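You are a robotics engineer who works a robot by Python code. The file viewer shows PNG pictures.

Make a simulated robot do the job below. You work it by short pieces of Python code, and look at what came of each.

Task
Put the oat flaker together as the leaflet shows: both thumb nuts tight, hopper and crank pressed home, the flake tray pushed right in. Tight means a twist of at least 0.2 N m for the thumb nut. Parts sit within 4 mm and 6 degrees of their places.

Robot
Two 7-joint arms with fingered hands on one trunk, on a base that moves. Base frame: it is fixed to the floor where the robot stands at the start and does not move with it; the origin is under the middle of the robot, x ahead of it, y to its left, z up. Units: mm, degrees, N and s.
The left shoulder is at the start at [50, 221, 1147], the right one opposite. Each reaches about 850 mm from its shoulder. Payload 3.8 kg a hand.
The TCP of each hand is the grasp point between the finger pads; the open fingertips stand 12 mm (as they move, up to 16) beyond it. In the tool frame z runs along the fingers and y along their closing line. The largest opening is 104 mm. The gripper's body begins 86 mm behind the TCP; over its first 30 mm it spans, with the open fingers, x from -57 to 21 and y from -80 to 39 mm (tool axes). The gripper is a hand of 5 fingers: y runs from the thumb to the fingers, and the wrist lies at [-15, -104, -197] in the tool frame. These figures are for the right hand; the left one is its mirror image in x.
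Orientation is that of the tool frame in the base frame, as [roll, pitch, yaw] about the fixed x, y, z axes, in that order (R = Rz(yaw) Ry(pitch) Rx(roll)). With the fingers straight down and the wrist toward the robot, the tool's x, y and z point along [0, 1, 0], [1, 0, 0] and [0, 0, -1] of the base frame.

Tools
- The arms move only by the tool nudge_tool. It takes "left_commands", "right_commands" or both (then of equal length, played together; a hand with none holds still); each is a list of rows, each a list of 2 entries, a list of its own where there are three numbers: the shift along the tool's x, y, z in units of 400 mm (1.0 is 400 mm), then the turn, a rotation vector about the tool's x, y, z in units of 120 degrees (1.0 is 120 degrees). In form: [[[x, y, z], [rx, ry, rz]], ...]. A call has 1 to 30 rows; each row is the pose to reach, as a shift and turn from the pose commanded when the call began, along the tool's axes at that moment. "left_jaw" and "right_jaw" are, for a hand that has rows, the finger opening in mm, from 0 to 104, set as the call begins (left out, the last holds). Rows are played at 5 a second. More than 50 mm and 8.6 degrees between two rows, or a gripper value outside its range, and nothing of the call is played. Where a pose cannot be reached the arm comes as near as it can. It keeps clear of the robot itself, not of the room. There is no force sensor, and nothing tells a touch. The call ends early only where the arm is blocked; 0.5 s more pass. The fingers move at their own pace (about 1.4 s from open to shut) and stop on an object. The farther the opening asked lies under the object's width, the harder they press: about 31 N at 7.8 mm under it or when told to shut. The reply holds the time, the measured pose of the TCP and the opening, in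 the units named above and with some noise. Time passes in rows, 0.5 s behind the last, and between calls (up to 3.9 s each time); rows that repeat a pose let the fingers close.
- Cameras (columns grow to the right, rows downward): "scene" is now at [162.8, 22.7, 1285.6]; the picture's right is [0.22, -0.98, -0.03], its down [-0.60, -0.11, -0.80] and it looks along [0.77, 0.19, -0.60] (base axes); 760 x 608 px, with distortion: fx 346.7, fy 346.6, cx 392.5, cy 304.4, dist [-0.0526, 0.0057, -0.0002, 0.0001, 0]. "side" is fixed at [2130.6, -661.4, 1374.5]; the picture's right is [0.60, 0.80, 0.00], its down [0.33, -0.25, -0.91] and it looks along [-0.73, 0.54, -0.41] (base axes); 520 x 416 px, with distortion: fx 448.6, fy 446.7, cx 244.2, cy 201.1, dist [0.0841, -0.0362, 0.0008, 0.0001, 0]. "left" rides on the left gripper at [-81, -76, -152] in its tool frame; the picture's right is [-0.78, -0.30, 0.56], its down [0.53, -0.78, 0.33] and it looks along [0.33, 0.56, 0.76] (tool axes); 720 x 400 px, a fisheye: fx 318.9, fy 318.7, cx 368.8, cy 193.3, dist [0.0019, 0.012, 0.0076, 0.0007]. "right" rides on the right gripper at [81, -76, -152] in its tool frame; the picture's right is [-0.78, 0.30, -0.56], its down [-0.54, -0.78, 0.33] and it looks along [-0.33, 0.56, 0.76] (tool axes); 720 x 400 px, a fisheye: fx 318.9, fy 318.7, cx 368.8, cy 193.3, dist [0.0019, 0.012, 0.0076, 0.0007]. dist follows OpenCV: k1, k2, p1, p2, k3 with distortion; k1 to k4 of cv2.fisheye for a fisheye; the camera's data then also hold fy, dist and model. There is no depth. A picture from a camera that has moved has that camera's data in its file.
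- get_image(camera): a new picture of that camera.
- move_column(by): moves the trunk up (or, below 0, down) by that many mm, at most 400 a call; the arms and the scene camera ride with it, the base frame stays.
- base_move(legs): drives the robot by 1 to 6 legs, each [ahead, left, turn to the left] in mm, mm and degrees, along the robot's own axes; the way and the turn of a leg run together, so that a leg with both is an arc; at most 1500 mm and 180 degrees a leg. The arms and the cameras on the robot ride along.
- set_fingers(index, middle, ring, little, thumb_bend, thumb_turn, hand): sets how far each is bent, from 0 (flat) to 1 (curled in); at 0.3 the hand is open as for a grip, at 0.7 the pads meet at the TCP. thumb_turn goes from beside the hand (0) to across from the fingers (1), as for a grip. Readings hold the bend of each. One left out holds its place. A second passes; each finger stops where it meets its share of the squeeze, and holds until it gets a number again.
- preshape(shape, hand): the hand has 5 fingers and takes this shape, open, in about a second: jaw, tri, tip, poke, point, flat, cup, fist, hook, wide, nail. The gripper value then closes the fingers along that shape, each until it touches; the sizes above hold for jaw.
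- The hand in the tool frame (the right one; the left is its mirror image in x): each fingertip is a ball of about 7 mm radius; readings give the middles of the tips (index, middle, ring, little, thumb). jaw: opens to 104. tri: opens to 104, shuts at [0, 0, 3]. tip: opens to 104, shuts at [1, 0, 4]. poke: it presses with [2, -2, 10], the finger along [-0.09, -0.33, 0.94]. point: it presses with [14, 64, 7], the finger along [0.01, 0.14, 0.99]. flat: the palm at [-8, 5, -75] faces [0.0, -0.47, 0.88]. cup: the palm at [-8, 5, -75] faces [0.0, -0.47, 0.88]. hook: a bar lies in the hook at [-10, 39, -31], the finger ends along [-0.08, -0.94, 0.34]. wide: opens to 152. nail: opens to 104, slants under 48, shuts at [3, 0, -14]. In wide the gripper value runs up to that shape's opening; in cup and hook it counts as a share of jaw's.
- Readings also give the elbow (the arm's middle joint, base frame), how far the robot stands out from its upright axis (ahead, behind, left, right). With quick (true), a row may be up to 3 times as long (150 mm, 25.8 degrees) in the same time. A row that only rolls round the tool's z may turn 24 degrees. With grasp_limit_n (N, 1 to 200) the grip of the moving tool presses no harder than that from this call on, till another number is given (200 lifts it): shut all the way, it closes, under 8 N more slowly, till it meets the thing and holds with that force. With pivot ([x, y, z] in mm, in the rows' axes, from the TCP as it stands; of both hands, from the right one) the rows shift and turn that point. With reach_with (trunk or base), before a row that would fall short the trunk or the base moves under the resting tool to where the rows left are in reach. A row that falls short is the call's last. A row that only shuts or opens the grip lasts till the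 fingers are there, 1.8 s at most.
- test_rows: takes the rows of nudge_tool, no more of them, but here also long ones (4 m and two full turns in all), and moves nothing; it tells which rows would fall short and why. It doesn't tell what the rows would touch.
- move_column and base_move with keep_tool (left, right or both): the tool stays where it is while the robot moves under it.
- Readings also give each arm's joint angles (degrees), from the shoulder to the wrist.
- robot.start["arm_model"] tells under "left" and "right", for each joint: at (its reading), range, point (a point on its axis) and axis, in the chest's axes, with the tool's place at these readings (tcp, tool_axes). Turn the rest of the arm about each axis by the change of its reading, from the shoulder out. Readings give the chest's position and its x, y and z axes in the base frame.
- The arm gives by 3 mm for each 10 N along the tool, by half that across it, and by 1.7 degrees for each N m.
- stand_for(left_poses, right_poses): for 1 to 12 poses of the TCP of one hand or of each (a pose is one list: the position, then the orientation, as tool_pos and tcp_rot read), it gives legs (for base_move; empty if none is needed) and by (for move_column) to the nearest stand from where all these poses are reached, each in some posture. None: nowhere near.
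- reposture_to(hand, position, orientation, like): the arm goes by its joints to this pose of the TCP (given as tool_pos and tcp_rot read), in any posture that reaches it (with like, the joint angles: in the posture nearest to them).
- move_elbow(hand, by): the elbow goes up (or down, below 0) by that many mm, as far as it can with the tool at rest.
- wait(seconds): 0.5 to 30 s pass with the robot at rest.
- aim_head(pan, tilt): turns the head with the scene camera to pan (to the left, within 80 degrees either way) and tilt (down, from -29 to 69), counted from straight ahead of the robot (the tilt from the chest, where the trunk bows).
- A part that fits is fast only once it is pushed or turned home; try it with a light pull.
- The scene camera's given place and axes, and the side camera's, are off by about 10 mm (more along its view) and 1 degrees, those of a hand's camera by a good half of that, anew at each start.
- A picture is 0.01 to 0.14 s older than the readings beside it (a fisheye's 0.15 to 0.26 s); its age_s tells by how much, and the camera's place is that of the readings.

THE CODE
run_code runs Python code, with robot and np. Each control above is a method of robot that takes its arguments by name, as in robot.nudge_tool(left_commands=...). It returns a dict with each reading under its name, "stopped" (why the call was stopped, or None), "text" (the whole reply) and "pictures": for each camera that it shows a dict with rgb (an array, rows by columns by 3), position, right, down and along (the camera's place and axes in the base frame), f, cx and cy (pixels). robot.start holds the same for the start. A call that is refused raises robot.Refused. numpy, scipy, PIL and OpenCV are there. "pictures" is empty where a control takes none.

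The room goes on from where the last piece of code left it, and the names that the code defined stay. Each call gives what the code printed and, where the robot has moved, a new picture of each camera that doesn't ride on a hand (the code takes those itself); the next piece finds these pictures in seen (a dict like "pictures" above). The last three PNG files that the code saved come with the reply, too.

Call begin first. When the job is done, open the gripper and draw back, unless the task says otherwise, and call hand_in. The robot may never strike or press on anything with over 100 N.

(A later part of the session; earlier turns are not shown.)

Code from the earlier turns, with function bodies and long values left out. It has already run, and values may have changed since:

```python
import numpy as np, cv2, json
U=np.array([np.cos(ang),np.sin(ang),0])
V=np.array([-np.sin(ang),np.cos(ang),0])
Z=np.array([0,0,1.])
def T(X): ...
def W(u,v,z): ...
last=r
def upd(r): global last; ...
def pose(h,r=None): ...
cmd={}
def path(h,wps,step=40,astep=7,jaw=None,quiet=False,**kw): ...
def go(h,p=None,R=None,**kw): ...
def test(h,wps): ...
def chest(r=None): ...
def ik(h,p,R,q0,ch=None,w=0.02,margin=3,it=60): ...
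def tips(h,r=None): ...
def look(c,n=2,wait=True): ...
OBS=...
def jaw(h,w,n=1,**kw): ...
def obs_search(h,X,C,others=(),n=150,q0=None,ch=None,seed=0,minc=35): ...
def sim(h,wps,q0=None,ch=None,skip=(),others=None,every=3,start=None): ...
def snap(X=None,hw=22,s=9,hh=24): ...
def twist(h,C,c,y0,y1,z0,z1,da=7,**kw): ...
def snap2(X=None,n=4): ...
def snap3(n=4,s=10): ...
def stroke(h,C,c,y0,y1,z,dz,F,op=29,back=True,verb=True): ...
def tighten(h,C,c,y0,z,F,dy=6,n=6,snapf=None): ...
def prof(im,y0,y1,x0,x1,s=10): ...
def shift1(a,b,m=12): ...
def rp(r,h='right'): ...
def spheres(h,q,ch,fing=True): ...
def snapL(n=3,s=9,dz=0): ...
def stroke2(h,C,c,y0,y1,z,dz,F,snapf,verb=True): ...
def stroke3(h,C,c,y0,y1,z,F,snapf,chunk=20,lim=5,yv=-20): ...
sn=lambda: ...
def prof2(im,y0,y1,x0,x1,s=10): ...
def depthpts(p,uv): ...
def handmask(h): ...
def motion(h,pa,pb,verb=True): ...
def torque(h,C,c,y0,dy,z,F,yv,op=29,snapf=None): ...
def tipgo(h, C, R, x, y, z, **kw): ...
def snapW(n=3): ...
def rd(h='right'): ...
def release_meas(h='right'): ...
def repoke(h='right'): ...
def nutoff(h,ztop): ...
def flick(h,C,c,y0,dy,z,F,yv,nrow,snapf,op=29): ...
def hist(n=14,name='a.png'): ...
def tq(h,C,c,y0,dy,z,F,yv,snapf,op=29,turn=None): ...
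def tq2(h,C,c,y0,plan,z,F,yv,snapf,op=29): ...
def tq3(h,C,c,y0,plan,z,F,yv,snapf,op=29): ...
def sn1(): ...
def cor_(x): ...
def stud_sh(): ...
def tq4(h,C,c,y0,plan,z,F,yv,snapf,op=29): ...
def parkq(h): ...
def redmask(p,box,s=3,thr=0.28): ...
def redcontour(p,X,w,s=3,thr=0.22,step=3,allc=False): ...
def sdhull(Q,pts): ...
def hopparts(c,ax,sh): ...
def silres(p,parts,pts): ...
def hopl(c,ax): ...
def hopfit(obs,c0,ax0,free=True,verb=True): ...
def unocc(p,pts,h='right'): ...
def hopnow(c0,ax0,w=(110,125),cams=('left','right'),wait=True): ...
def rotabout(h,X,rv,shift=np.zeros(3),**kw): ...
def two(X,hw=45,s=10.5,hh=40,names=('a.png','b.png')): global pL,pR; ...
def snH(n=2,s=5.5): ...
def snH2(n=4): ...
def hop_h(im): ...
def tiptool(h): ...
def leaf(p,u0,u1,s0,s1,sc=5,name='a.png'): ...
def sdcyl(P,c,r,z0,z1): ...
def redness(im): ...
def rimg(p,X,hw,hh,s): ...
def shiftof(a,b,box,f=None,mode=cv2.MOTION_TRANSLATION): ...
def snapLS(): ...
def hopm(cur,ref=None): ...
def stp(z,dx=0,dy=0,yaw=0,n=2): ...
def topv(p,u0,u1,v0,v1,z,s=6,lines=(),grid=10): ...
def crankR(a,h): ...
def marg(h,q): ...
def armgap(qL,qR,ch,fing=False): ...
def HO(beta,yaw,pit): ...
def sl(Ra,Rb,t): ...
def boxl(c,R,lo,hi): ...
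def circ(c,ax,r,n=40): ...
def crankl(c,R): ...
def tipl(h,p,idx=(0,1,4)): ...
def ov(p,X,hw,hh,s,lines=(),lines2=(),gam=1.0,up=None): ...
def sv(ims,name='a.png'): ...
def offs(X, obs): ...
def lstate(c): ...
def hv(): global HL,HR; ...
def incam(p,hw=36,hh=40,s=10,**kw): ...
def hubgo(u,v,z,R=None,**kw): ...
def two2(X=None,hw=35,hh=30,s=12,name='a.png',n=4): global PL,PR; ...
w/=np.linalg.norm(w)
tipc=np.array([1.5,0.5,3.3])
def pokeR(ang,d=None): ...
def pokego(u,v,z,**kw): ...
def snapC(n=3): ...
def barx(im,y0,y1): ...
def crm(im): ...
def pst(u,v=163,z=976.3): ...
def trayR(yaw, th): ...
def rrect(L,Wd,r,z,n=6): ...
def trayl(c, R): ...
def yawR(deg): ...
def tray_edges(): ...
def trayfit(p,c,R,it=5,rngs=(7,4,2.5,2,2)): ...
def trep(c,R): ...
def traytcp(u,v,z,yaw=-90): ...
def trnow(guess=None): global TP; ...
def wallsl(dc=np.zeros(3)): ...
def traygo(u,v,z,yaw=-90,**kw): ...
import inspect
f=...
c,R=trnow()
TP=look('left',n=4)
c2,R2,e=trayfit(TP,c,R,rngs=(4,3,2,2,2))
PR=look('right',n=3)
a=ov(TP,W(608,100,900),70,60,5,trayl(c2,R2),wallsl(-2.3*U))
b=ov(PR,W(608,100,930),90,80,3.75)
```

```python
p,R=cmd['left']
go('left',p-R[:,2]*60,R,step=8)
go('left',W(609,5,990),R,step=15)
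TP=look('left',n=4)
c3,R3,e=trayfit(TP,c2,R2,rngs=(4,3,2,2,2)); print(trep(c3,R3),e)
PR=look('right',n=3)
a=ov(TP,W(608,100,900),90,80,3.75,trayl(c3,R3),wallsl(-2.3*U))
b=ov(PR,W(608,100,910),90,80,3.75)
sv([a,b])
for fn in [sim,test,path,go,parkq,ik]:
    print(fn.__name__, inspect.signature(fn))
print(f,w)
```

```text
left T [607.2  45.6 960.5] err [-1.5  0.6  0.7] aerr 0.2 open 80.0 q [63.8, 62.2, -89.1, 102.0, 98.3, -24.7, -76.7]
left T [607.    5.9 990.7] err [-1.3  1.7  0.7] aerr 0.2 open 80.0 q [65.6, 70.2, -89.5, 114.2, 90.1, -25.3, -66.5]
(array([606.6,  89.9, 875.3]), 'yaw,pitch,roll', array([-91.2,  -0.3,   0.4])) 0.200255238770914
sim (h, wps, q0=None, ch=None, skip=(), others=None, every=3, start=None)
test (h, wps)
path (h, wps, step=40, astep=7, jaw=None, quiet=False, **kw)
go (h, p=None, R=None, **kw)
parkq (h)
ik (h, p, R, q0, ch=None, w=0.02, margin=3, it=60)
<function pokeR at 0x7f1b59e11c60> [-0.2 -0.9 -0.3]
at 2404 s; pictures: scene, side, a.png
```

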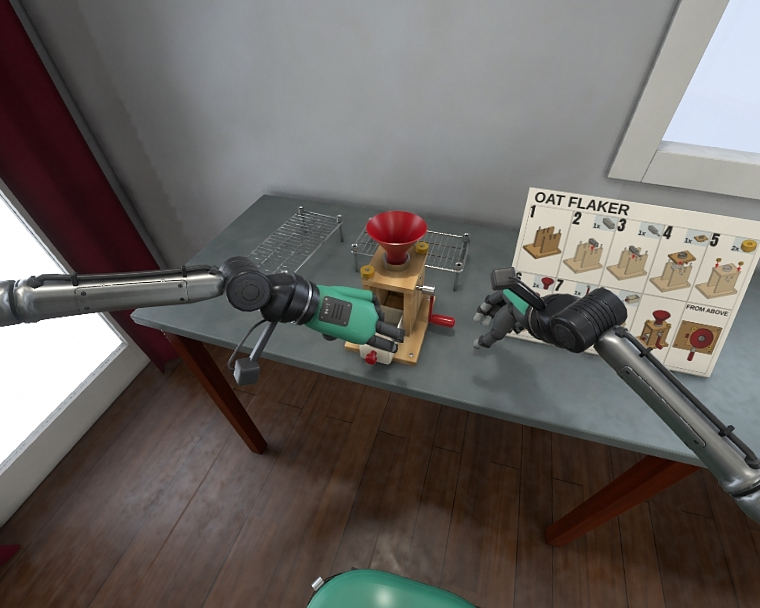

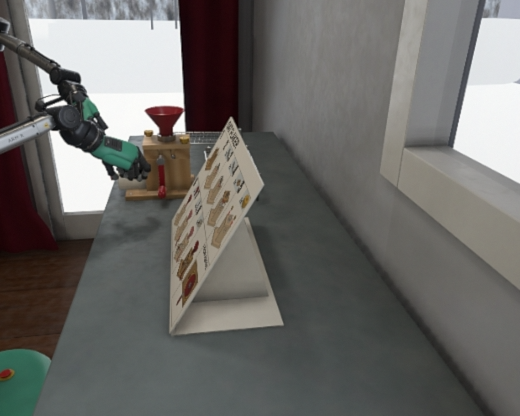

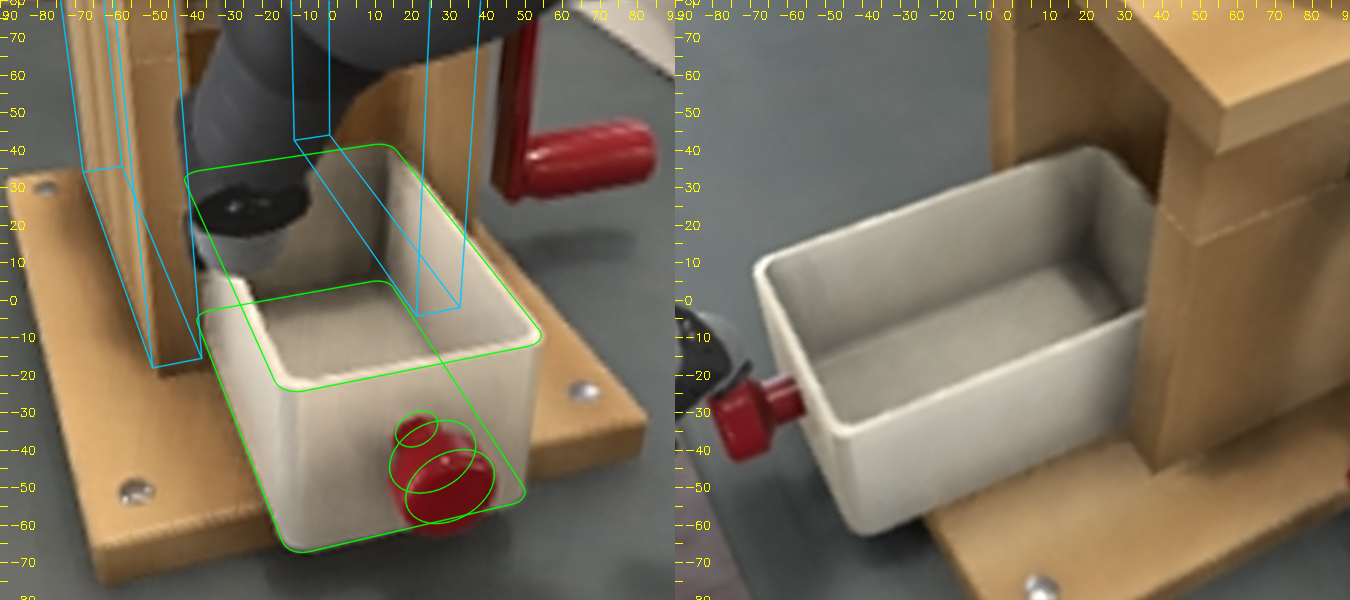

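```python
f=np.array([-0.09,-0.33,0.94]); f/=np.linalg.norm(f); print('f.w',f@w)
Mx=np.array([-1,1,1.])
fl=f*Mx; wl=w*Mx; wl=wl-(wl@fl)*fl; wl/=np.linalg.norm(wl); tipcl=np.array(tipc)*Mx
def pokeL(down,ang,yaw=0):
    dh=V*np.cos(np.radians(yaw))-U*np.sin(np.radians(yaw))
    d=dh*np.cos(np.radians(down))-Z*np.sin(np.radians(down))
    e=np.cross(Z,dh); upv=np.cross(d,e)
    ww=np.cos(np.radians(ang))*e+np.sin(np.radians(ang))*upv
    return np.column_stack([d,ww,np.cross(d,ww)])@np.column_stack([fl,wl,np.cross(fl,wl)]).T
trayobs=OBS.pop('tray',None)
import io,contextlib
for down,ang,yaw in [(25,20,0),(25,40,0),(35,20,0),(35,20,-15),(25,20,-15),(15,30,0),(15,30,-15),(25,0,-15)]:
    Rp=pokeL(down,ang,yaw)
    wps=[(W(607,-30,980),Rp),(W(607,-10,904)-Rp@tipcl,Rp),(W(607,100,904)-Rp@tipcl,Rp)]
    print(down,ang,yaw,'wrist',np.round(T(wps[-1][0]+Rp@np.array([15,-104,-197]))), 'cam',np.round(T(wps[-1][0]+Rp@np.array([-81,-76,-152]))))
    print(sim('left',wps))
```

```text
f.w -2.853265861646387e-16
25 20 0 wrist [ 449.  -14. 1019.] cam [474. -36. 915.]
0 [609.  -2. 988.] [ 62.  72. -89. 115.  96. -20. -81.] 0.0 (101, 'flaker', 'finger')  elb [ 295. -339. 1269.]
3 [607. -23. 982.] [  24.   75.  -56.  115.  132.  -20. -142.] 0.0 (110, 'table', 'finger')  elb [ 290. -386. 1238.]
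6 [606. -18. 931.] [   8.   63.  -41.  104.  132.  -29. -160.] 0.0 (59, 'table', 'finger')  elb [ 315. -400. 1177.]
9 [606.  43. 907.] [  19.   52.  -45.   87.  128.  -37. -159.] 0.0 (29, 'table', 'finger')  elb [ 349. -358. 1143.]
11 [606.  98. 907.] [  29.   44.  -47.   74.  126.  -42. -159.] 0.0 (-5, 'flaker', 'finger')  elb [ 378. -315. 1134.]
[  28.6   43.6  -46.7   73.8  126.3  -42.4 -158.6]
25 40 0 wrist [ 478.    7. 1065.] cam [466. -16. 959.]
0 [609.   0. 989.] [ 64.  71. -90. 115.  93. -24. -75.] 0.0 (97, 'flaker', 'finger')  elb [ 297. -331. 1270.]
3 [608. -15. 984.] [  61.   74.  -88.  116.  102.  -24. -104.] 0.0 (107, 'table', 'finger')  elb [ 292. -345. 1269.]
6 [607. -30. 980.] [  57.   76.  -86.  117.  109.  -26. -130.] 0.0 (104, 'table', 'finger')  elb [ 289. -357. 1269.]
9 [606. -12. 907.] [  49.   66.  -85.  104.  117.  -23. -144.] 0.0 (31, 'table', 'finger')  elb [ 308. -332. 1230.]
12 [606.  71. 907.] [  52.   54.  -81.   86.  121.  -33. -148.] 0.0 (18, 'flaker', 'finger')  elb [ 342. -285. 1207.]
13 [606.  98. 907.] [  54.   50.  -80.   78.  122.  -36. -150.] 0.0 (-9, 'flaker', 'finger')  elb [ 358. -268. 1201.]
[  53.6   49.8  -79.9   78.2  122.5  -35.9 -150.4]
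35 20 0 wrist [ 449.    8. 1037.] cam [474. -32. 938.]
0 [608.  -4. 988.] [ 61.  72. -87. 115. 101. -22. -85.] 0.0 (102, 'flaker', 'finger')  elb [ 295. -339. 1267.]
3 [607. -30. 980.] [  38.   75.  -70.  112.  140.  -26. -145.] 0.0 (108, 'table', 'finger')  elb [ 289. -372. 1251.]
6 [606. -11. 907.] [  33.   65.  -69.   98.  143.  -29. -156.] 0.0 (33, 'table', 'finger')  elb [ 312. -352. 1203.]
9 [606.  71. 907.] [  43.   52.  -70.   79.  140.  -38. -152.] 0.0 (22, 'flaker', 'finger')  elb [ 348. -299. 1182.]
10 [606.  99. 907.] [  46.   48.  -70.   71.  140.  -41. -152.] 0.0 (-6, 'flaker', 'finger')  elb [ 365. -279. 1177.]
[  45.5   47.7  -70.1   71.1  139.9  -41.1 -152.5]
35 20 -15 wrist [ 430.   52. 1037.] cam [444.   7. 938.]
0 [609.  -1. 988.] [ 61.  71. -86. 113. 103. -25. -86.] 0.0 (97, 'flaker', 'finger')  elb [ 297. -335. 1266.]
3 [608. -18. 983.] [  48.   72.  -74.  107.  133.  -35. -133.] 0.0 (109, 'table', 'finger')  elb [ 295. -350. 1250.]
6 [606. -24. 956.] [  42.   67.  -71.   97.  141.  -47. -155.] 0.0 (82, 'table', 'finger')  elb [ 306. -342. 1226.]
9 [605.  17. 907.] [  43.   56.  -71.   80.  141.  -51. -160.] 0.0 (32, 'table', 'finger')  elb [ 338. -308. 1191.]
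12 [605.  99. 907.] [  51.   40.  -72.   54.  140.  -62. -162.] 0.0 (-13, 'flaker', 'finger')  elb [ 397. -245. 1178.]
[  51.5   39.6  -71.7   53.7  140.   -62.4 -162. ]
25 20 -15 wrist [ 425.   31. 1019.] cam [443.   3. 915.]
0 [609.   0. 989.] [ 61.  72. -87. 114. 101. -23. -84.] 0.0 (98, 'flaker', 'finger')  elb [ 296. -336. 1267.]
3 [608. -15. 984.] [  44.   73.  -73.  110.  133.  -28. -136.] 0.0 (108, 'flaker', 'finger')  elb [ 293. -359. 1250.]
6 [607. -30. 980.] [  27.   70.  -56.  103.  143.  -44. -165.] 0.0 (108, 'table', 'finger')  elb [ 298. -372. 1223.]
9 [605. -11. 907.] [  18.   56.  -45.   88.  132.  -51. -168.] 0.0 (34, 'table', 'finger')  elb [ 336. -366. 1156.]
12 [605.  71. 907.] [  33.   43.  -48.   66.  128.  -60. -167.] 0.0 (15, 'flaker', 'finger')  elb [ 381. -300. 1140.]
13 [605.  99. 907.] [  37.   37.  -47.   57.  126.  -64. -168.] 0.0 (-13, 'flaker', 'finger')  elb [ 404. -276. 1138.]
[  37.    37.   -47.1   57.   125.5  -64.4 -168. ]
15 30 0 wrist [ 461.  -26. 1023.] cam [468. -30. 914.]
0 [609.   0. 989.] [ 64.  72. -90. 116.  91. -21. -75.] 0.0 (98, 'flaker', 'finger')  elb [ 296. -335. 1270.]
3 [608. -15. 984.] [  53.   76.  -85.  118.  109.  -14. -115.] 0.0 (107, 'table', 'finger')  elb [ 289. -361. 1265.]
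6 [607. -30. 980.] [  22.   76.  -57.  117.  136.  -17. -167.] 0.1 (104, 'table', 'finger')  elb [ 288. -393. 1242.]
9 [606. -12. 907.] [   7.   60.  -42.  102.  123.  -26. -168.] 0.0 (31, 'table', 'finger')  elb [ 323. -400. 1164.]
12 [606.  70. 907.] [  22.   49.  -46.   85.  119.  -34. -164.] 0.0 (22, 'flaker', 'finger')  elb [ 358. -344. 1138.]
13 [606.  98. 907.] [  27.   45.  -47.   79.  119.  -38. -165.] 0.0 (-5, 'flaker', 'finger')  elb [ 373. -324. 1133.]
[  26.7   44.9  -46.6   78.6  118.7  -37.5 -164.9]
15 30 -15 wrist [ 434.   16. 1023.] cam [439.  11. 914.]
0 [609.   1. 989.] [ 63.  72. -88. 114.  97. -23. -81.] 0.0 (98, 'flaker', 'finger')  elb [ 296. -334. 1268.]
3 [608. -12. 985.] [  49.   74.  -78.  113.  124.  -24. -131.] 0.0 (106, 'flaker', 'finger')  elb [ 291. -358. 1257.]
6 [607. -26. 981.] [  27.   73.  -56.  109.  135.  -35. -165.] 0.0 (107, 'table', 'finger')  elb [ 294. -378. 1232.]
9 [606. -18. 931.] [   4.   52.  -26.   98.  114.  -53. -168.] 0.0 (58, 'table', 'finger')  elb [ 343. -404. 1137.]
12 [606.  43. 907.] [  10.   27.   -9.   80.   90.  -73. -168.] 1.0 (23, 'table', 'finger')  elb [ 438. -365. 1070.]
13 [606.  71. 907.] [  16.   26.  -11.   74.   90.  -73. -168.] 4.3 (16, 'flaker', 'finger')  elb [ 442. -338. 1076.]
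14 [606.  98. 907.] [  22.   25.  -15.   67.   90.  -73. -168.] 8.8 (-11, 'flaker', 'finger')  elb [ 447. -311. 1086.]
[  22.5   24.9  -14.5   67.2   90.   -72.6 -168. ]
25 0 -15 wrist [409.  10. 967.] cam [462. -21. 876.]
0 [609.   0. 989.] [ 60.  72. -86. 114. 103. -21. -85.] 0.0 (98, 'flaker', 'finger')  elb [ 295. -340. 1265.]
3 [608. -15. 984.] [  20.   71.  -50.  109.  143.  -28. -143.] 0.1 (106, 'table', 'finger')  elb [ 297. -384. 1220.]
6 [607. -30. 980.] [   3.   60.  -31.   98.  151.  -49. -168.] 0.0 (99, 'table', 'finger')  elb [ 320. -410. 1167.]
9 [605. -11. 906.] [   4.   42.  -24.   80.  135.  -61. -168.] 0.0 (24, 'table', 'finger')  elb [ 378. -399. 1102.]
12 [605.  71. 906.] [  23.   33.  -30.   58.  131.  -68. -167.] 0.0 (19, 'flaker', 'finger')  elb [ 416. -319. 1100.]
13 [605.  99. 906.] [  29.   28.  -28.   48.  127.  -72. -168.] 0.0 (-8, 'flaker', 'finger')  elb [ 438. -289. 1104.]
[  29.    27.9  -27.6   48.   126.8  -72.1 -168. ]
at 2404 s; pictures: none, as the robot has not moved
```

```python
p,R=cmd['left']
go('left',W(607,-30,990),R,step=15)
upd(robot.preshape(shape='poke',hand='left')); upd(robot.wait(seconds=2))
p,R=pose('left')
tl=np.array([(t-p)@R for t in tips('left')]); print(np.round(tl,1))
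import itertools
box=np.array(list(itertools.product([-23,58],[-55,41],[-129,-30])))
for down,ang,yaw in [(25,30,0),(25,40,0),(30,30,5),(30,40,10),(35,35,10),(20,40,10)]:
    Rp=pokeL(down,ang,yaw); pe=W(607,100,904)-Rp@tipcl
    print(down,ang,yaw,np.round([T(pe+Rp@t) for t in tl]).tolist())
    B=np.array([T(pe+Rp@t) for t in box]); print('   box vmax',B[:,1].max().round(),'zmin',B[:,2].min().round())
```

```text
left T [606.2 -29.4 991.9] err [-0.4  0.9  1.9] aerr 0.2 open 80.0 q [63.9, 75.3, -90.3, 121.1, 84.5, -23.5, -62.1]
[[ -1.6   1.4   3.6]
 [  8.5  -3.1 -47. ]
 [ 25.5  -6.8 -55.3]
 [ 38.   -9.6 -60.2]
 [ -5.6  -2.9 -40.9]]
25 30 0 [[608.0, 100.0, 904.0], [593.0, 67.0, 941.0], [593.0, 71.0, 960.0], [593.0, 74.0, 973.0], [590.0, 65.0, 926.0]]
   box vmax 126.0 zmin 901.0
25 40 0 [[608.0, 100.0, 904.0], [596.0, 68.0, 943.0], [599.0, 72.0, 962.0], [602.0, 75.0, 975.0], [591.0, 67.0, 929.0]]
   box vmax 128.0 zmin 898.0
30 30 5 [[608.0, 100.0, 904.0], [595.0, 70.0, 944.0], [595.0, 75.0, 962.0], [595.0, 79.0, 975.0], [593.0, 66.0, 929.0]]
   box vmax 129.0 zmin 905.0
30 40 10 [[608.0, 100.0, 904.0], [601.0, 71.0, 946.0], [604.0, 76.0, 964.0], [605.0, 81.0, 977.0], [597.0, 67.0, 932.0]]
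   box vmax 130.0 zmin 903.0
35 35 10 [[608.0, 100.0, 904.0], [599.0, 73.0, 947.0], [599.0, 80.0, 965.0], [600.0, 86.0, 978.0], [596.0, 68.0, 933.0]]
   box vmax 134.0 zmin 909.0
20 40 10 [[608.0, 100.0, 903.0], [603.0, 64.0, 940.0], [605.0, 66.0, 959.0], [607.0, 68.0, 973.0], [598.0, 62.0, 926.0]]
   box vmax 117.0 zmin 893.0
at 2409 s; pictures: scene, side
```

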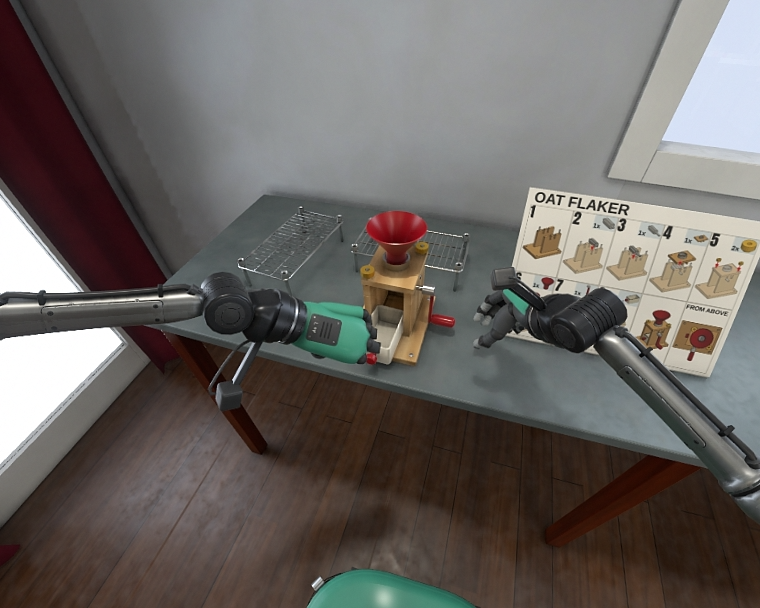

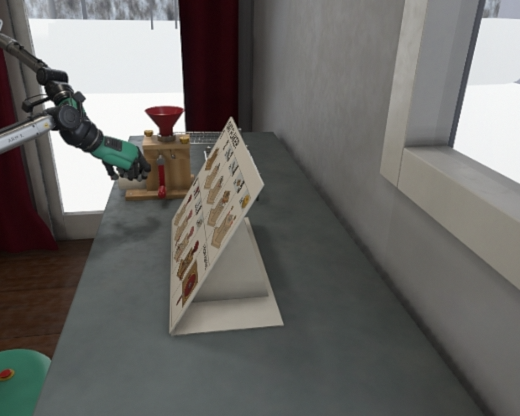

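```python
Rp=pokeL(20,38,10)
def pk(u,v,z): return W(u,v,z)-Rp@tipcl
wps=[(pk(607,-40,960),Rp),(pk(606,-25,915),Rp),(pk(605.5,-2,903),Rp)]
sim('left',wps+[(pk(605.5,102,903),Rp)],every=4)
path('left',wps,step=20)
TP=look('left',n=4)
c3,R3,e=trayfit(TP,c2,R2,rngs=(6,4,3,2,2)); print(trep(c3,R3),e)
PR=look('right',n=3)
print('tip',np.round(T(tips('left')[0]),1))
a=ov(TP,W(607,30,905),70,60,5,trayl(c3,R3),wallsl(-2.3*U))
b=ov(PR,W(607,30,905),70,60,5)
sv([a,b])
```

```text
0 [607. -32. 986.] [ 63.  76. -91. 122.  81. -21. -66.] 0.0 (114, 'table', 'finger')  elb [ 288. -354. 1277.]
4 [607. -40. 968.] [ 59.  77. -96. 123.  67. -11. -82.] 0.0 (95, 'table', 'finger')  elb [ 286. -364. 1273.]
8 [605.  -4. 906.] [  50.   67.  -92.  108.   94.   -6. -119.] 0.1 (23, 'table', 'finger')  elb [ 306. -334. 1232.]
12 [605. 100. 906.] [  48.   52.  -78.   86.  112.  -20. -139.] 0.0 (-5, 'flaker', 'finger')  elb [ 349. -288. 1193.]
left T [605.8  -3.8 908.6] err [ 0.5 -0.2  2.5] aerr 0.3 open 0.0 q [73.2, 64.3, -118.6, 107.8, 69.8, 2.4, -87.1]
(array([604. ,  98.4, 876.6]), 'yaw,pitch,roll', array([-86.7,   3.5,  -3.1])) 0.5080405242947648
tip [607.   -1.6 904.8]
at 2413 s; pictures: scene, side, a.png
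```

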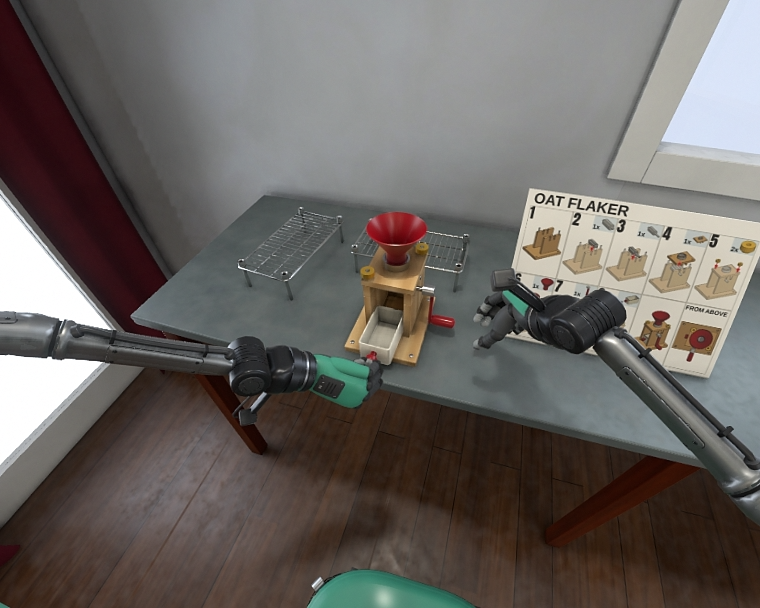

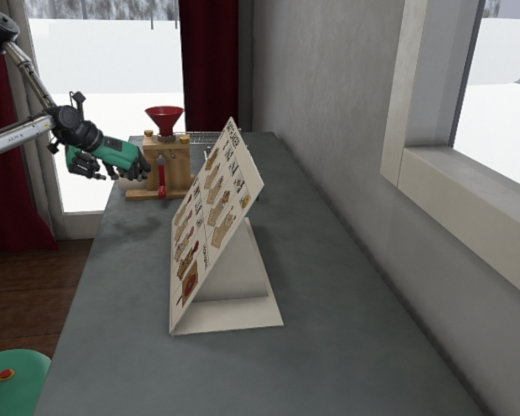

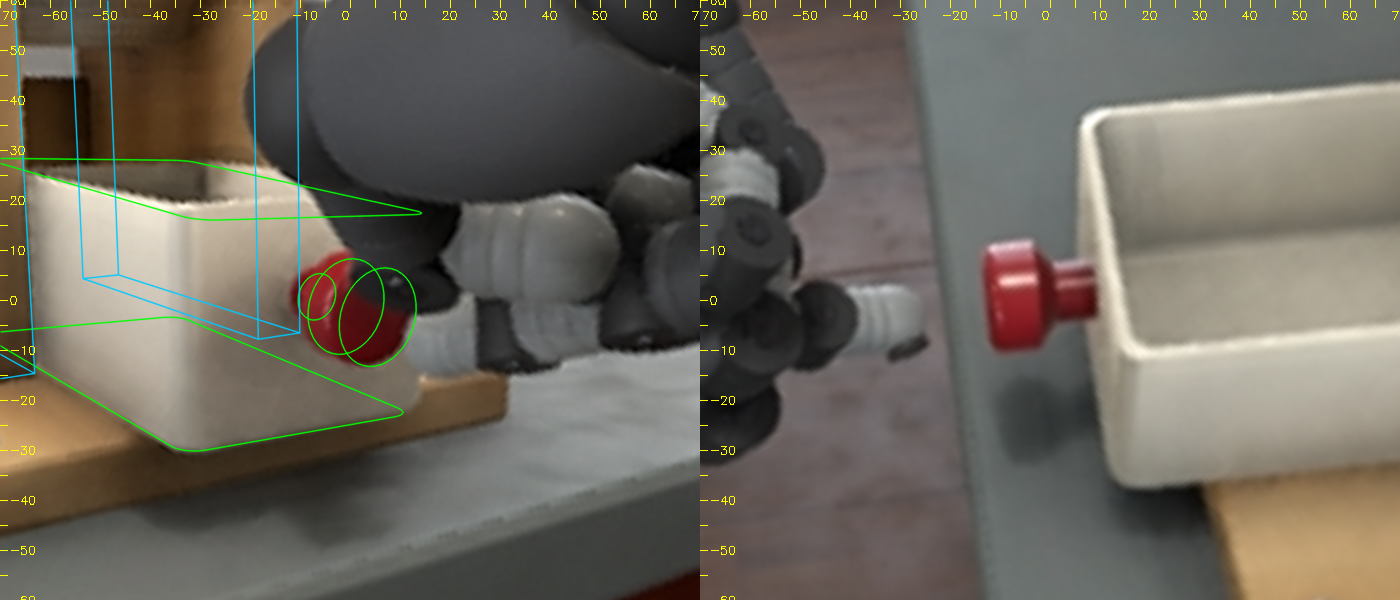

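```python
go('left',pk(605.5,5,905),Rp,step=5)
go('left',pk(605.5,30,905),Rp,step=4)
TP=look('left',n=3)
PR=look('right',n=3)
print('tip',np.round(T(tips('left')[0]),1))
a=ov(TP,W(607,60,905),70,60,5)
b=ov(PR,W(607,80,905),70,60,5)
sv([a,b])
```

```text
left T [604.6   4.6 909.5] err [0.1 1.6 1.4] aerr 0.3 open 0.0 q [77.1, 62.7, -122.6, 106.7, 69.1, 3.6, -84.3]
left T [604.   31.4 910.4] err [0.6 3.5 2.3] aerr 0.2 open 0.0 q [85.3, 56.5, -131.6, 101.8, 66.3, 8.0, -75.1]
tip [604.9  33.  906.5]
at 2416 s; pictures: scene, side, a.png
```

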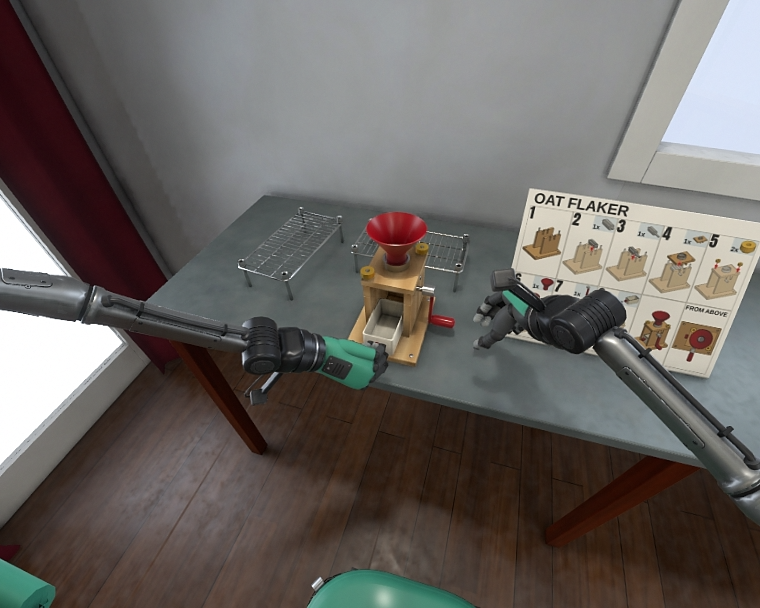

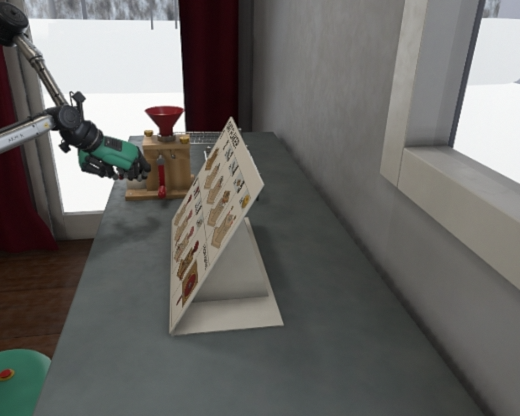

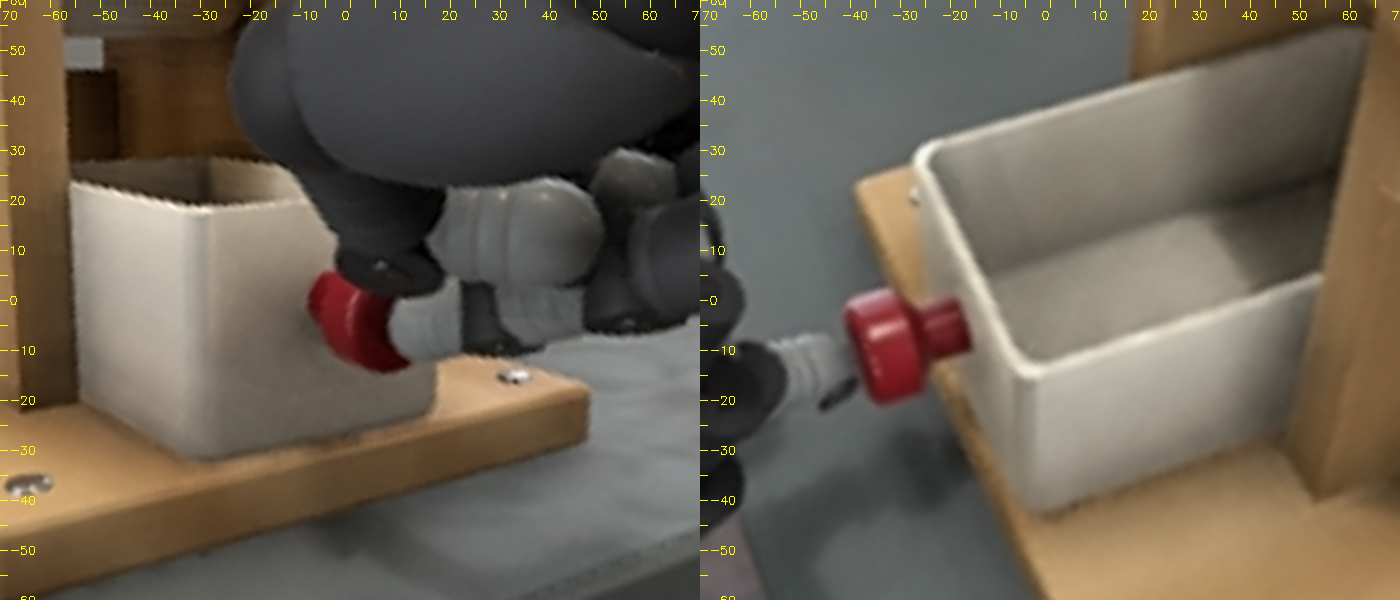

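```python
go('left',pk(605.5,58,905),Rp,step=5)
print(np.round(T(np.array(last['left_elbow']))) if 'left_elbow' in last else [k for k in last if 'elb' in k])
go('left',pk(605.5,80,905),Rp,step=5)
TP=look('left',n=3)
PR=look('right',n=3)
print('tip',np.round(T(tips('left')[0]),1))
a=ov(TP,W(607,100,915),80,70,4.3)
b=ov(PR,W(607,100,925),80,70,4.3)
sv([a,b])
```

```text
left T [604.   56.8 907.5] err [-0.8  1.2 -0.6] aerr 0.2 open 0.0 q [88.5, 51.1, -135.4, 96.3, 61.0, 11.0, -64.9]
[ 344. -240. 1295.]
left T [605.6  80.1 908.2] err [1.3 1.7 0.1] aerr 0.2 open 0.0 q [89.1, 47.6, -135.9, 91.6, 54.1, 12.6, -55.0]
tip [606.4  82.1 904.9]
at 2420 s; pictures: scene, side, a.png
```

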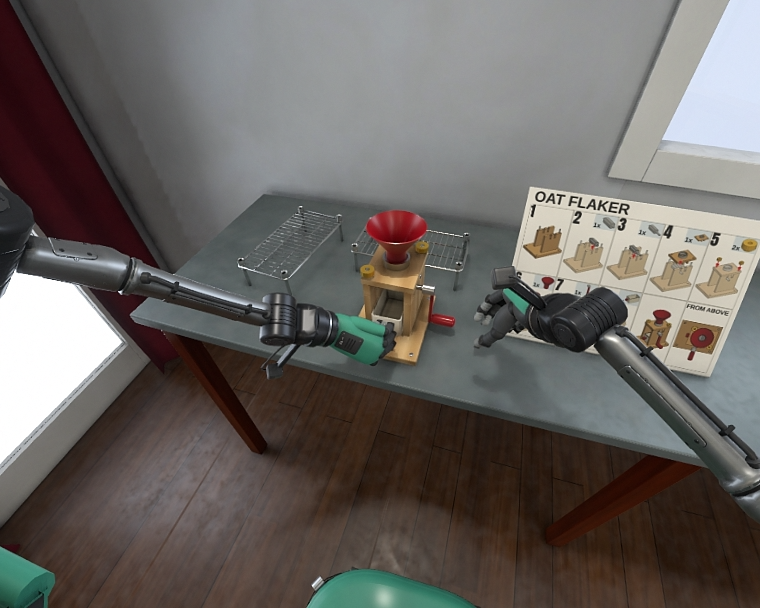

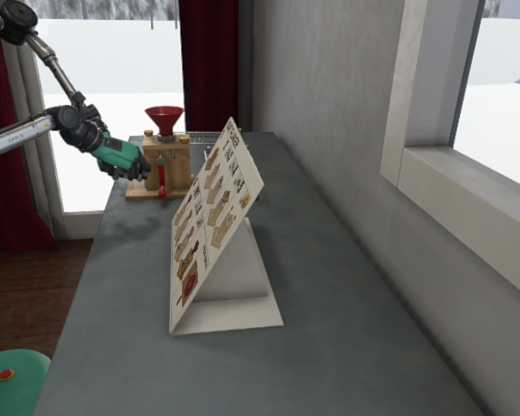

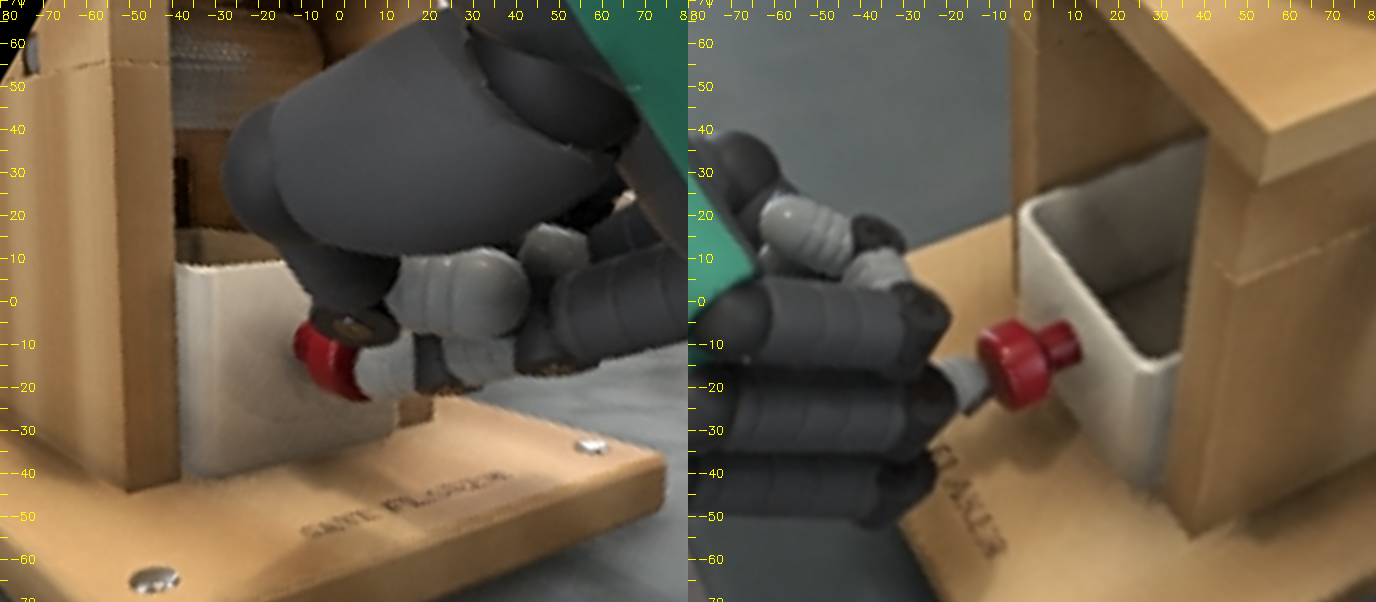

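```python
def knobpos():
    global PR
    PR=look('right',n=3)
    im=ov(PR,W(607,108,905),35,22,6).astype(float)
    m=(im[...,0]>70)&(im[...,0]>2.0*im[...,1])&(im[...,0]>1.8*im[...,2])
    ys,xs=np.nonzero(m); rt=ov.ax[0]
    return (xs.mean()/6-35)/(rt@V), 22-ys.mean()/6, m.sum()
k0=knobpos(); print(80,np.round(k0,1)); prev=k0[0]; vv=80
while vv<104:
    vv+=3
    go('left',pk(605.5,vv,905),Rp,step=1.5,quiet=True)
    k=knobpos(); print(vv,np.round(k,1),'step',round(k[0]-prev,2),'tip',np.round(T(tips('left')[0]),1),last['stopped'])
    d_=k[0]-prev; prev=k[0]
    if d_<0.8: break
TP=look('left',n=3)
a=ov(TP,W(607,110,915),80,70,4.3)
b=ov(PR,W(607,110,925),80,70,4.3)
sv([a,b])
```

```text
80 [   -9.5    -4.  10410. ]
83 [   -5.6    -2.8 10604. ] step 3.83 tip [605.3  82.8 904.8] None
86 [   -3.4    -1.6 10621. ] step 2.26 tip [604.   86.9 905.7] None
89 [   -0.5    -0.8 10168. ] step 2.86 tip [605.   90.2 905.8] None
92 [   2.8    0.4 9653. ] step 3.3 tip [605.4  93.  905.4] None
95 [    4.3     2.4 10352. ] step 1.55 tip [603.3  96.2 906.4] None
98 [   4.8    4.6 9837. ] step 0.48 tip [602.7  96.4 906. ] None
at 2429 s; pictures: scene, side, a.png
```

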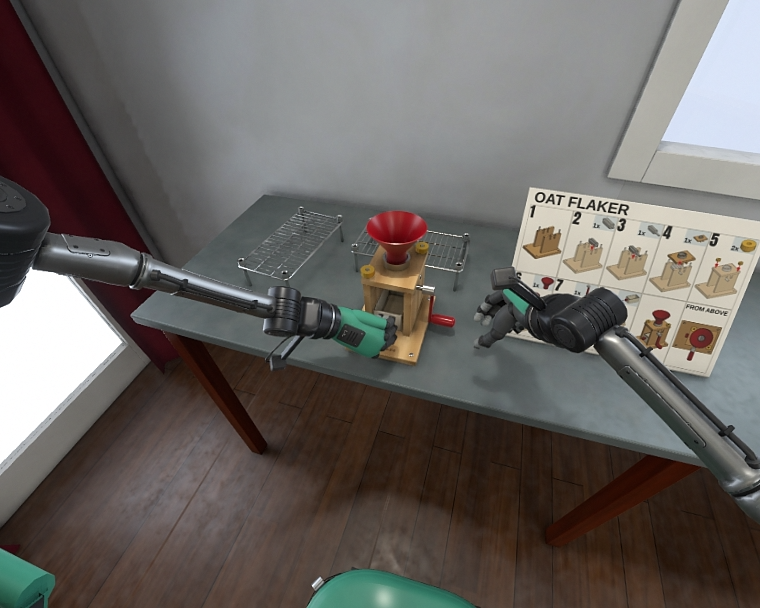

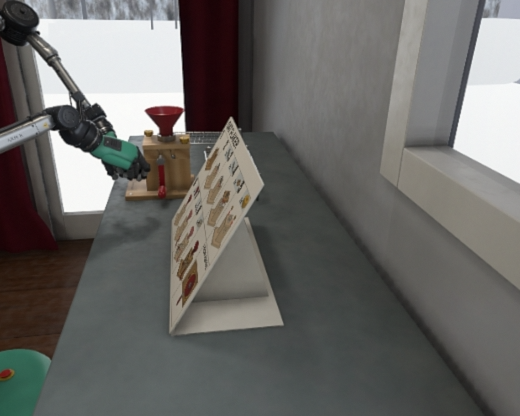

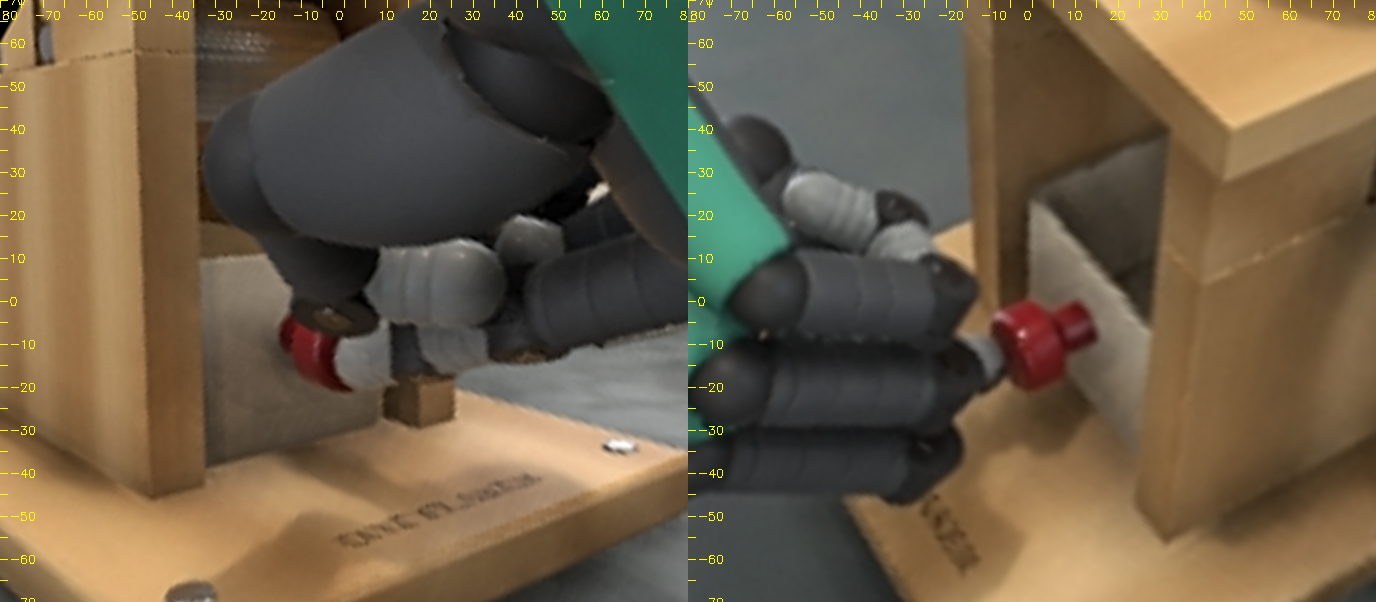

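```python
for vv in [95,92,85]:
    go('left',pk(605.5,vv,905),Rp,step=1.5,quiet=True)
    print(vv,np.round(knobpos(),1))
go('left',pk(605.5,50,908),Rp,step=8)
print(np.round(knobpos(),1))
TP=look('left',n=3)
a=ov(TP,W(607,120,915),80,70,4.3)
b=ov(PR,W(607,120,915),80,70,4.3)
sv([a,b])
```

```text
95 [    4.5     3.1 10318. ]
92 [    4.3     2.8 10418. ]
85 [    4.2     2.8 10823. ]
left T [604.3  49.2 912.9] err [-0.3  1.4  1.8] aerr 0.1 open 0.0 q [84.0, 55.4, -128.1, 98.6, 45.2, 7.1, -53.3]
[    3.6     2.7 11022. ]
at 2436 s; pictures: scene, side, a.png
```

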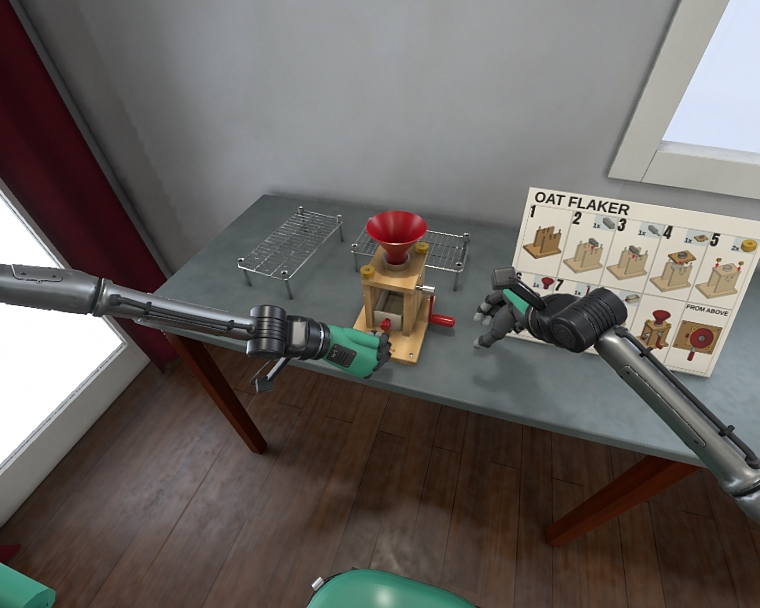

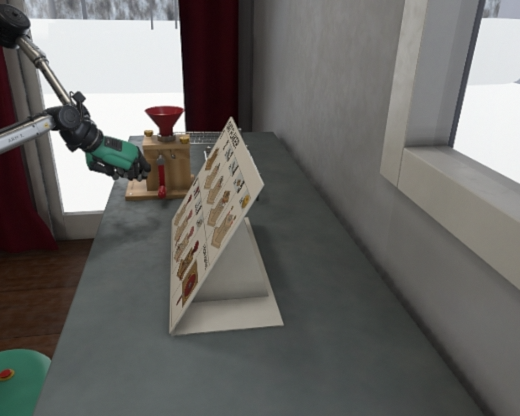

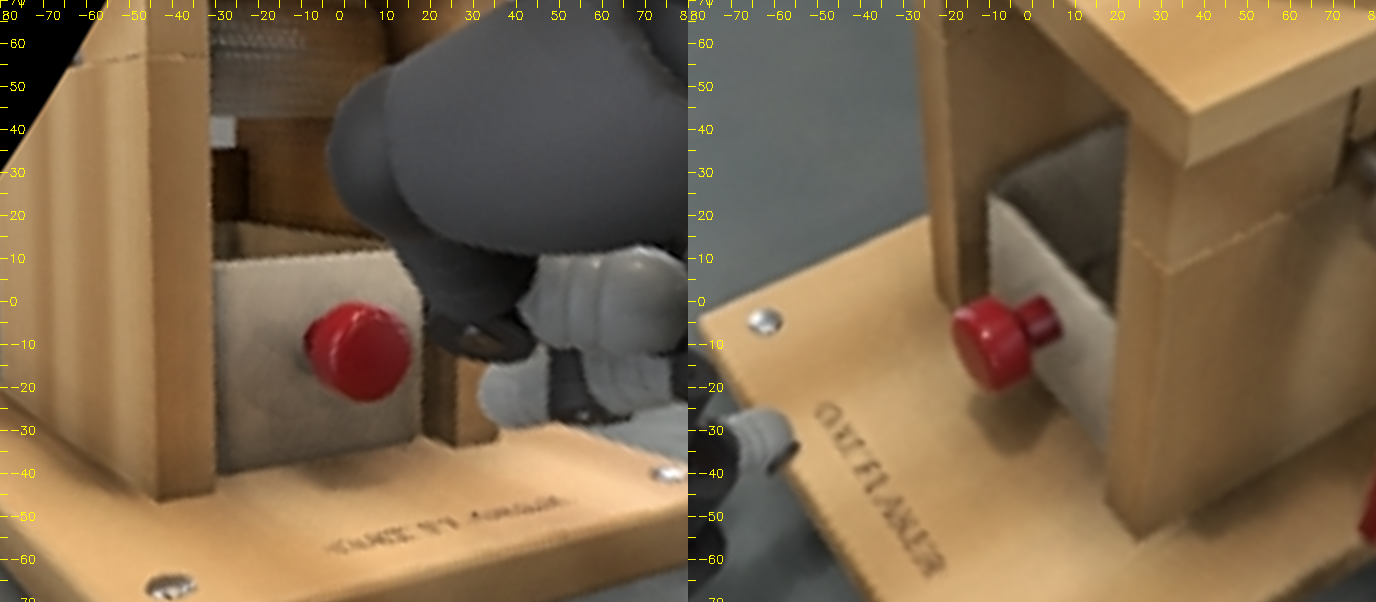

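```python
go('left',pk(600,-30,950),Rp,step=15)
go('left',pk(560,-60,1020),Rp,step=20)
print(list(OBS.keys()))
```

```text
left T [598.6 -30.5 954.5] err [-0.3  1.8  1.4] aerr 0.2 open 0.0 q [85.8, 73.1, -127.0, 119.8, 40.8, -1.8, -57.6]
left T [ 558.8  -60.8 1023.7] err [-0.3  1.4  0.6] aerr 0.3 open 0.0 q [49.1, 92.0, -80.5, 130.6, 106.0, -14.7, -124.7]
['leaf', 'gusset', 'wall', 'window', 'rack1', 'rack2', 'flaker', 'table', 'hopper', 'rack3', 'crank']
at 2441 s; pictures: scene, side
```

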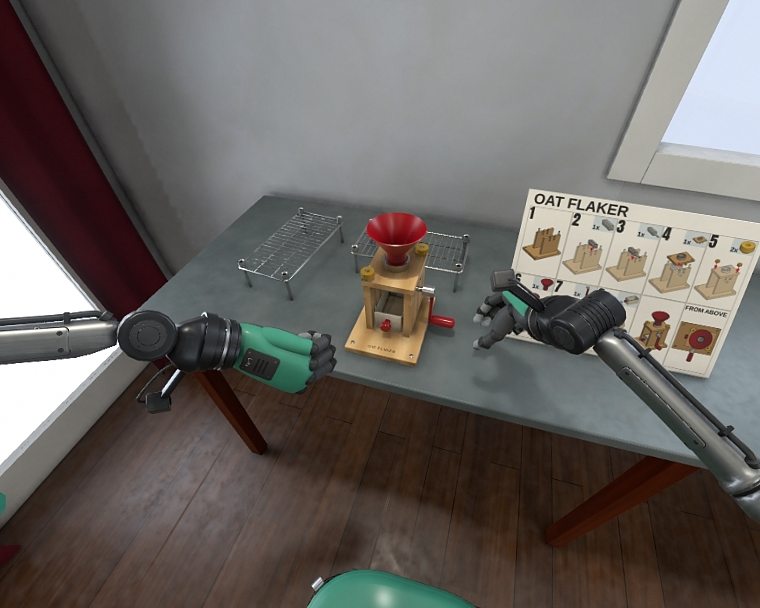

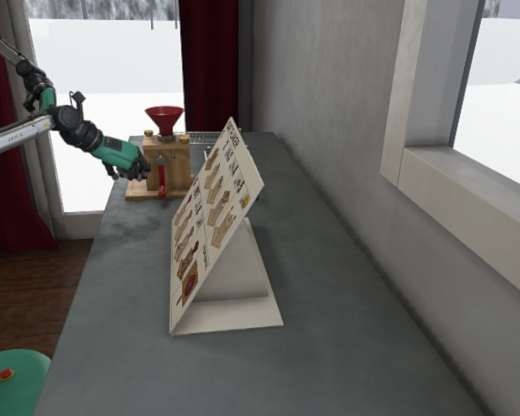

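```python
p,R=cmd['right']
go('right',W(830,-10,1030),R,step=20)
oth=spheres('left',np.array(last['left_joint angles']),chest())
res=obs_search('right',W(1130,228,925),W(1110,40,1040),others=oth,n=200)
for r_ in res[:5]: print(round(r_[0]),round(r_[1]),r_[2],r_[3],np.round(T(r_[4])),np.round(r_[6]),np.round(r_[7]))
if res: sim('right',[(res[0][4],res[0][5])],others=oth)
```

```text
right T [ 830.   -11.7 1031.7] err [-0.8 -1.5  1.7] aerr 0.2 open 41.0 q [23.7, 43.3, -41.8, 125.4, 29.8, -66.2, 67.8]
59 40 (59, 'leaf', 'finger') 332 [1261.  136.  947.] [ 15.  53. -26.  85.  -7. -43.  65.] [-36. -19.]
61 61 (61, 'leaf', 'finger') 332 [1261.  165.  993.] [ 18.  56. -34.  85. -31. -38.  86.] [-42.  -7.]
59 60 (59, 'leaf', 'finger') 332 [1260.  161.  979.] [ 16.  55. -31.  84. -31. -38.  91.] [-41.  -5.]
55 41 (55, 'leaf', 'finger') 332 [1262.  152.  970.] [ 21.  57. -34.  85.  -8. -41.  60.] [-35. -19.]
57 79 (57, 'leaf', 'finger') 332 [1232.  200. 1044.] [ 23.  57. -36.  83. -49. -28.  85.] [-44.  -0.]
0 [ 857.   -1. 1025.] [ 23.  46. -41. 125.  29. -65.  67.] 0.0 (149, 'table', 'finger') 234 elb [1202. -313. 1133.]
3 [ 938.   27. 1009.] [ 20.  54. -38. 123.  26. -62.  67.] 0.0 (136, 'table', 'finger') 272 elb [1231. -331. 1157.]
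6 [1018.   54.  994.] [ 18.  59. -36. 118.  21. -58.  67.] 0.0 (118, 'table', 'finger') 313 elb [1249. -344. 1176.]
9 [1099.   81.  978.] [ 16.  62. -35. 110.  13. -53.  68.] 0.0 (100, 'table', 'finger') 332 elb [1257. -351. 1186.]
12 [1180.  109.  962.] [ 16.  61. -34. 100.   5. -49.  69.] 0.0 (82, 'table', 'finger') 332 elb [1255. -349. 1182.]
15 [1261.  136.  947.] [ 19.  57. -34.  85.  -7. -43.  71.] 0.0 (59, 'leaf', 'finger') 332 elb [1242. -338. 1168.]
at 2443 s; pictures: scene, side
```

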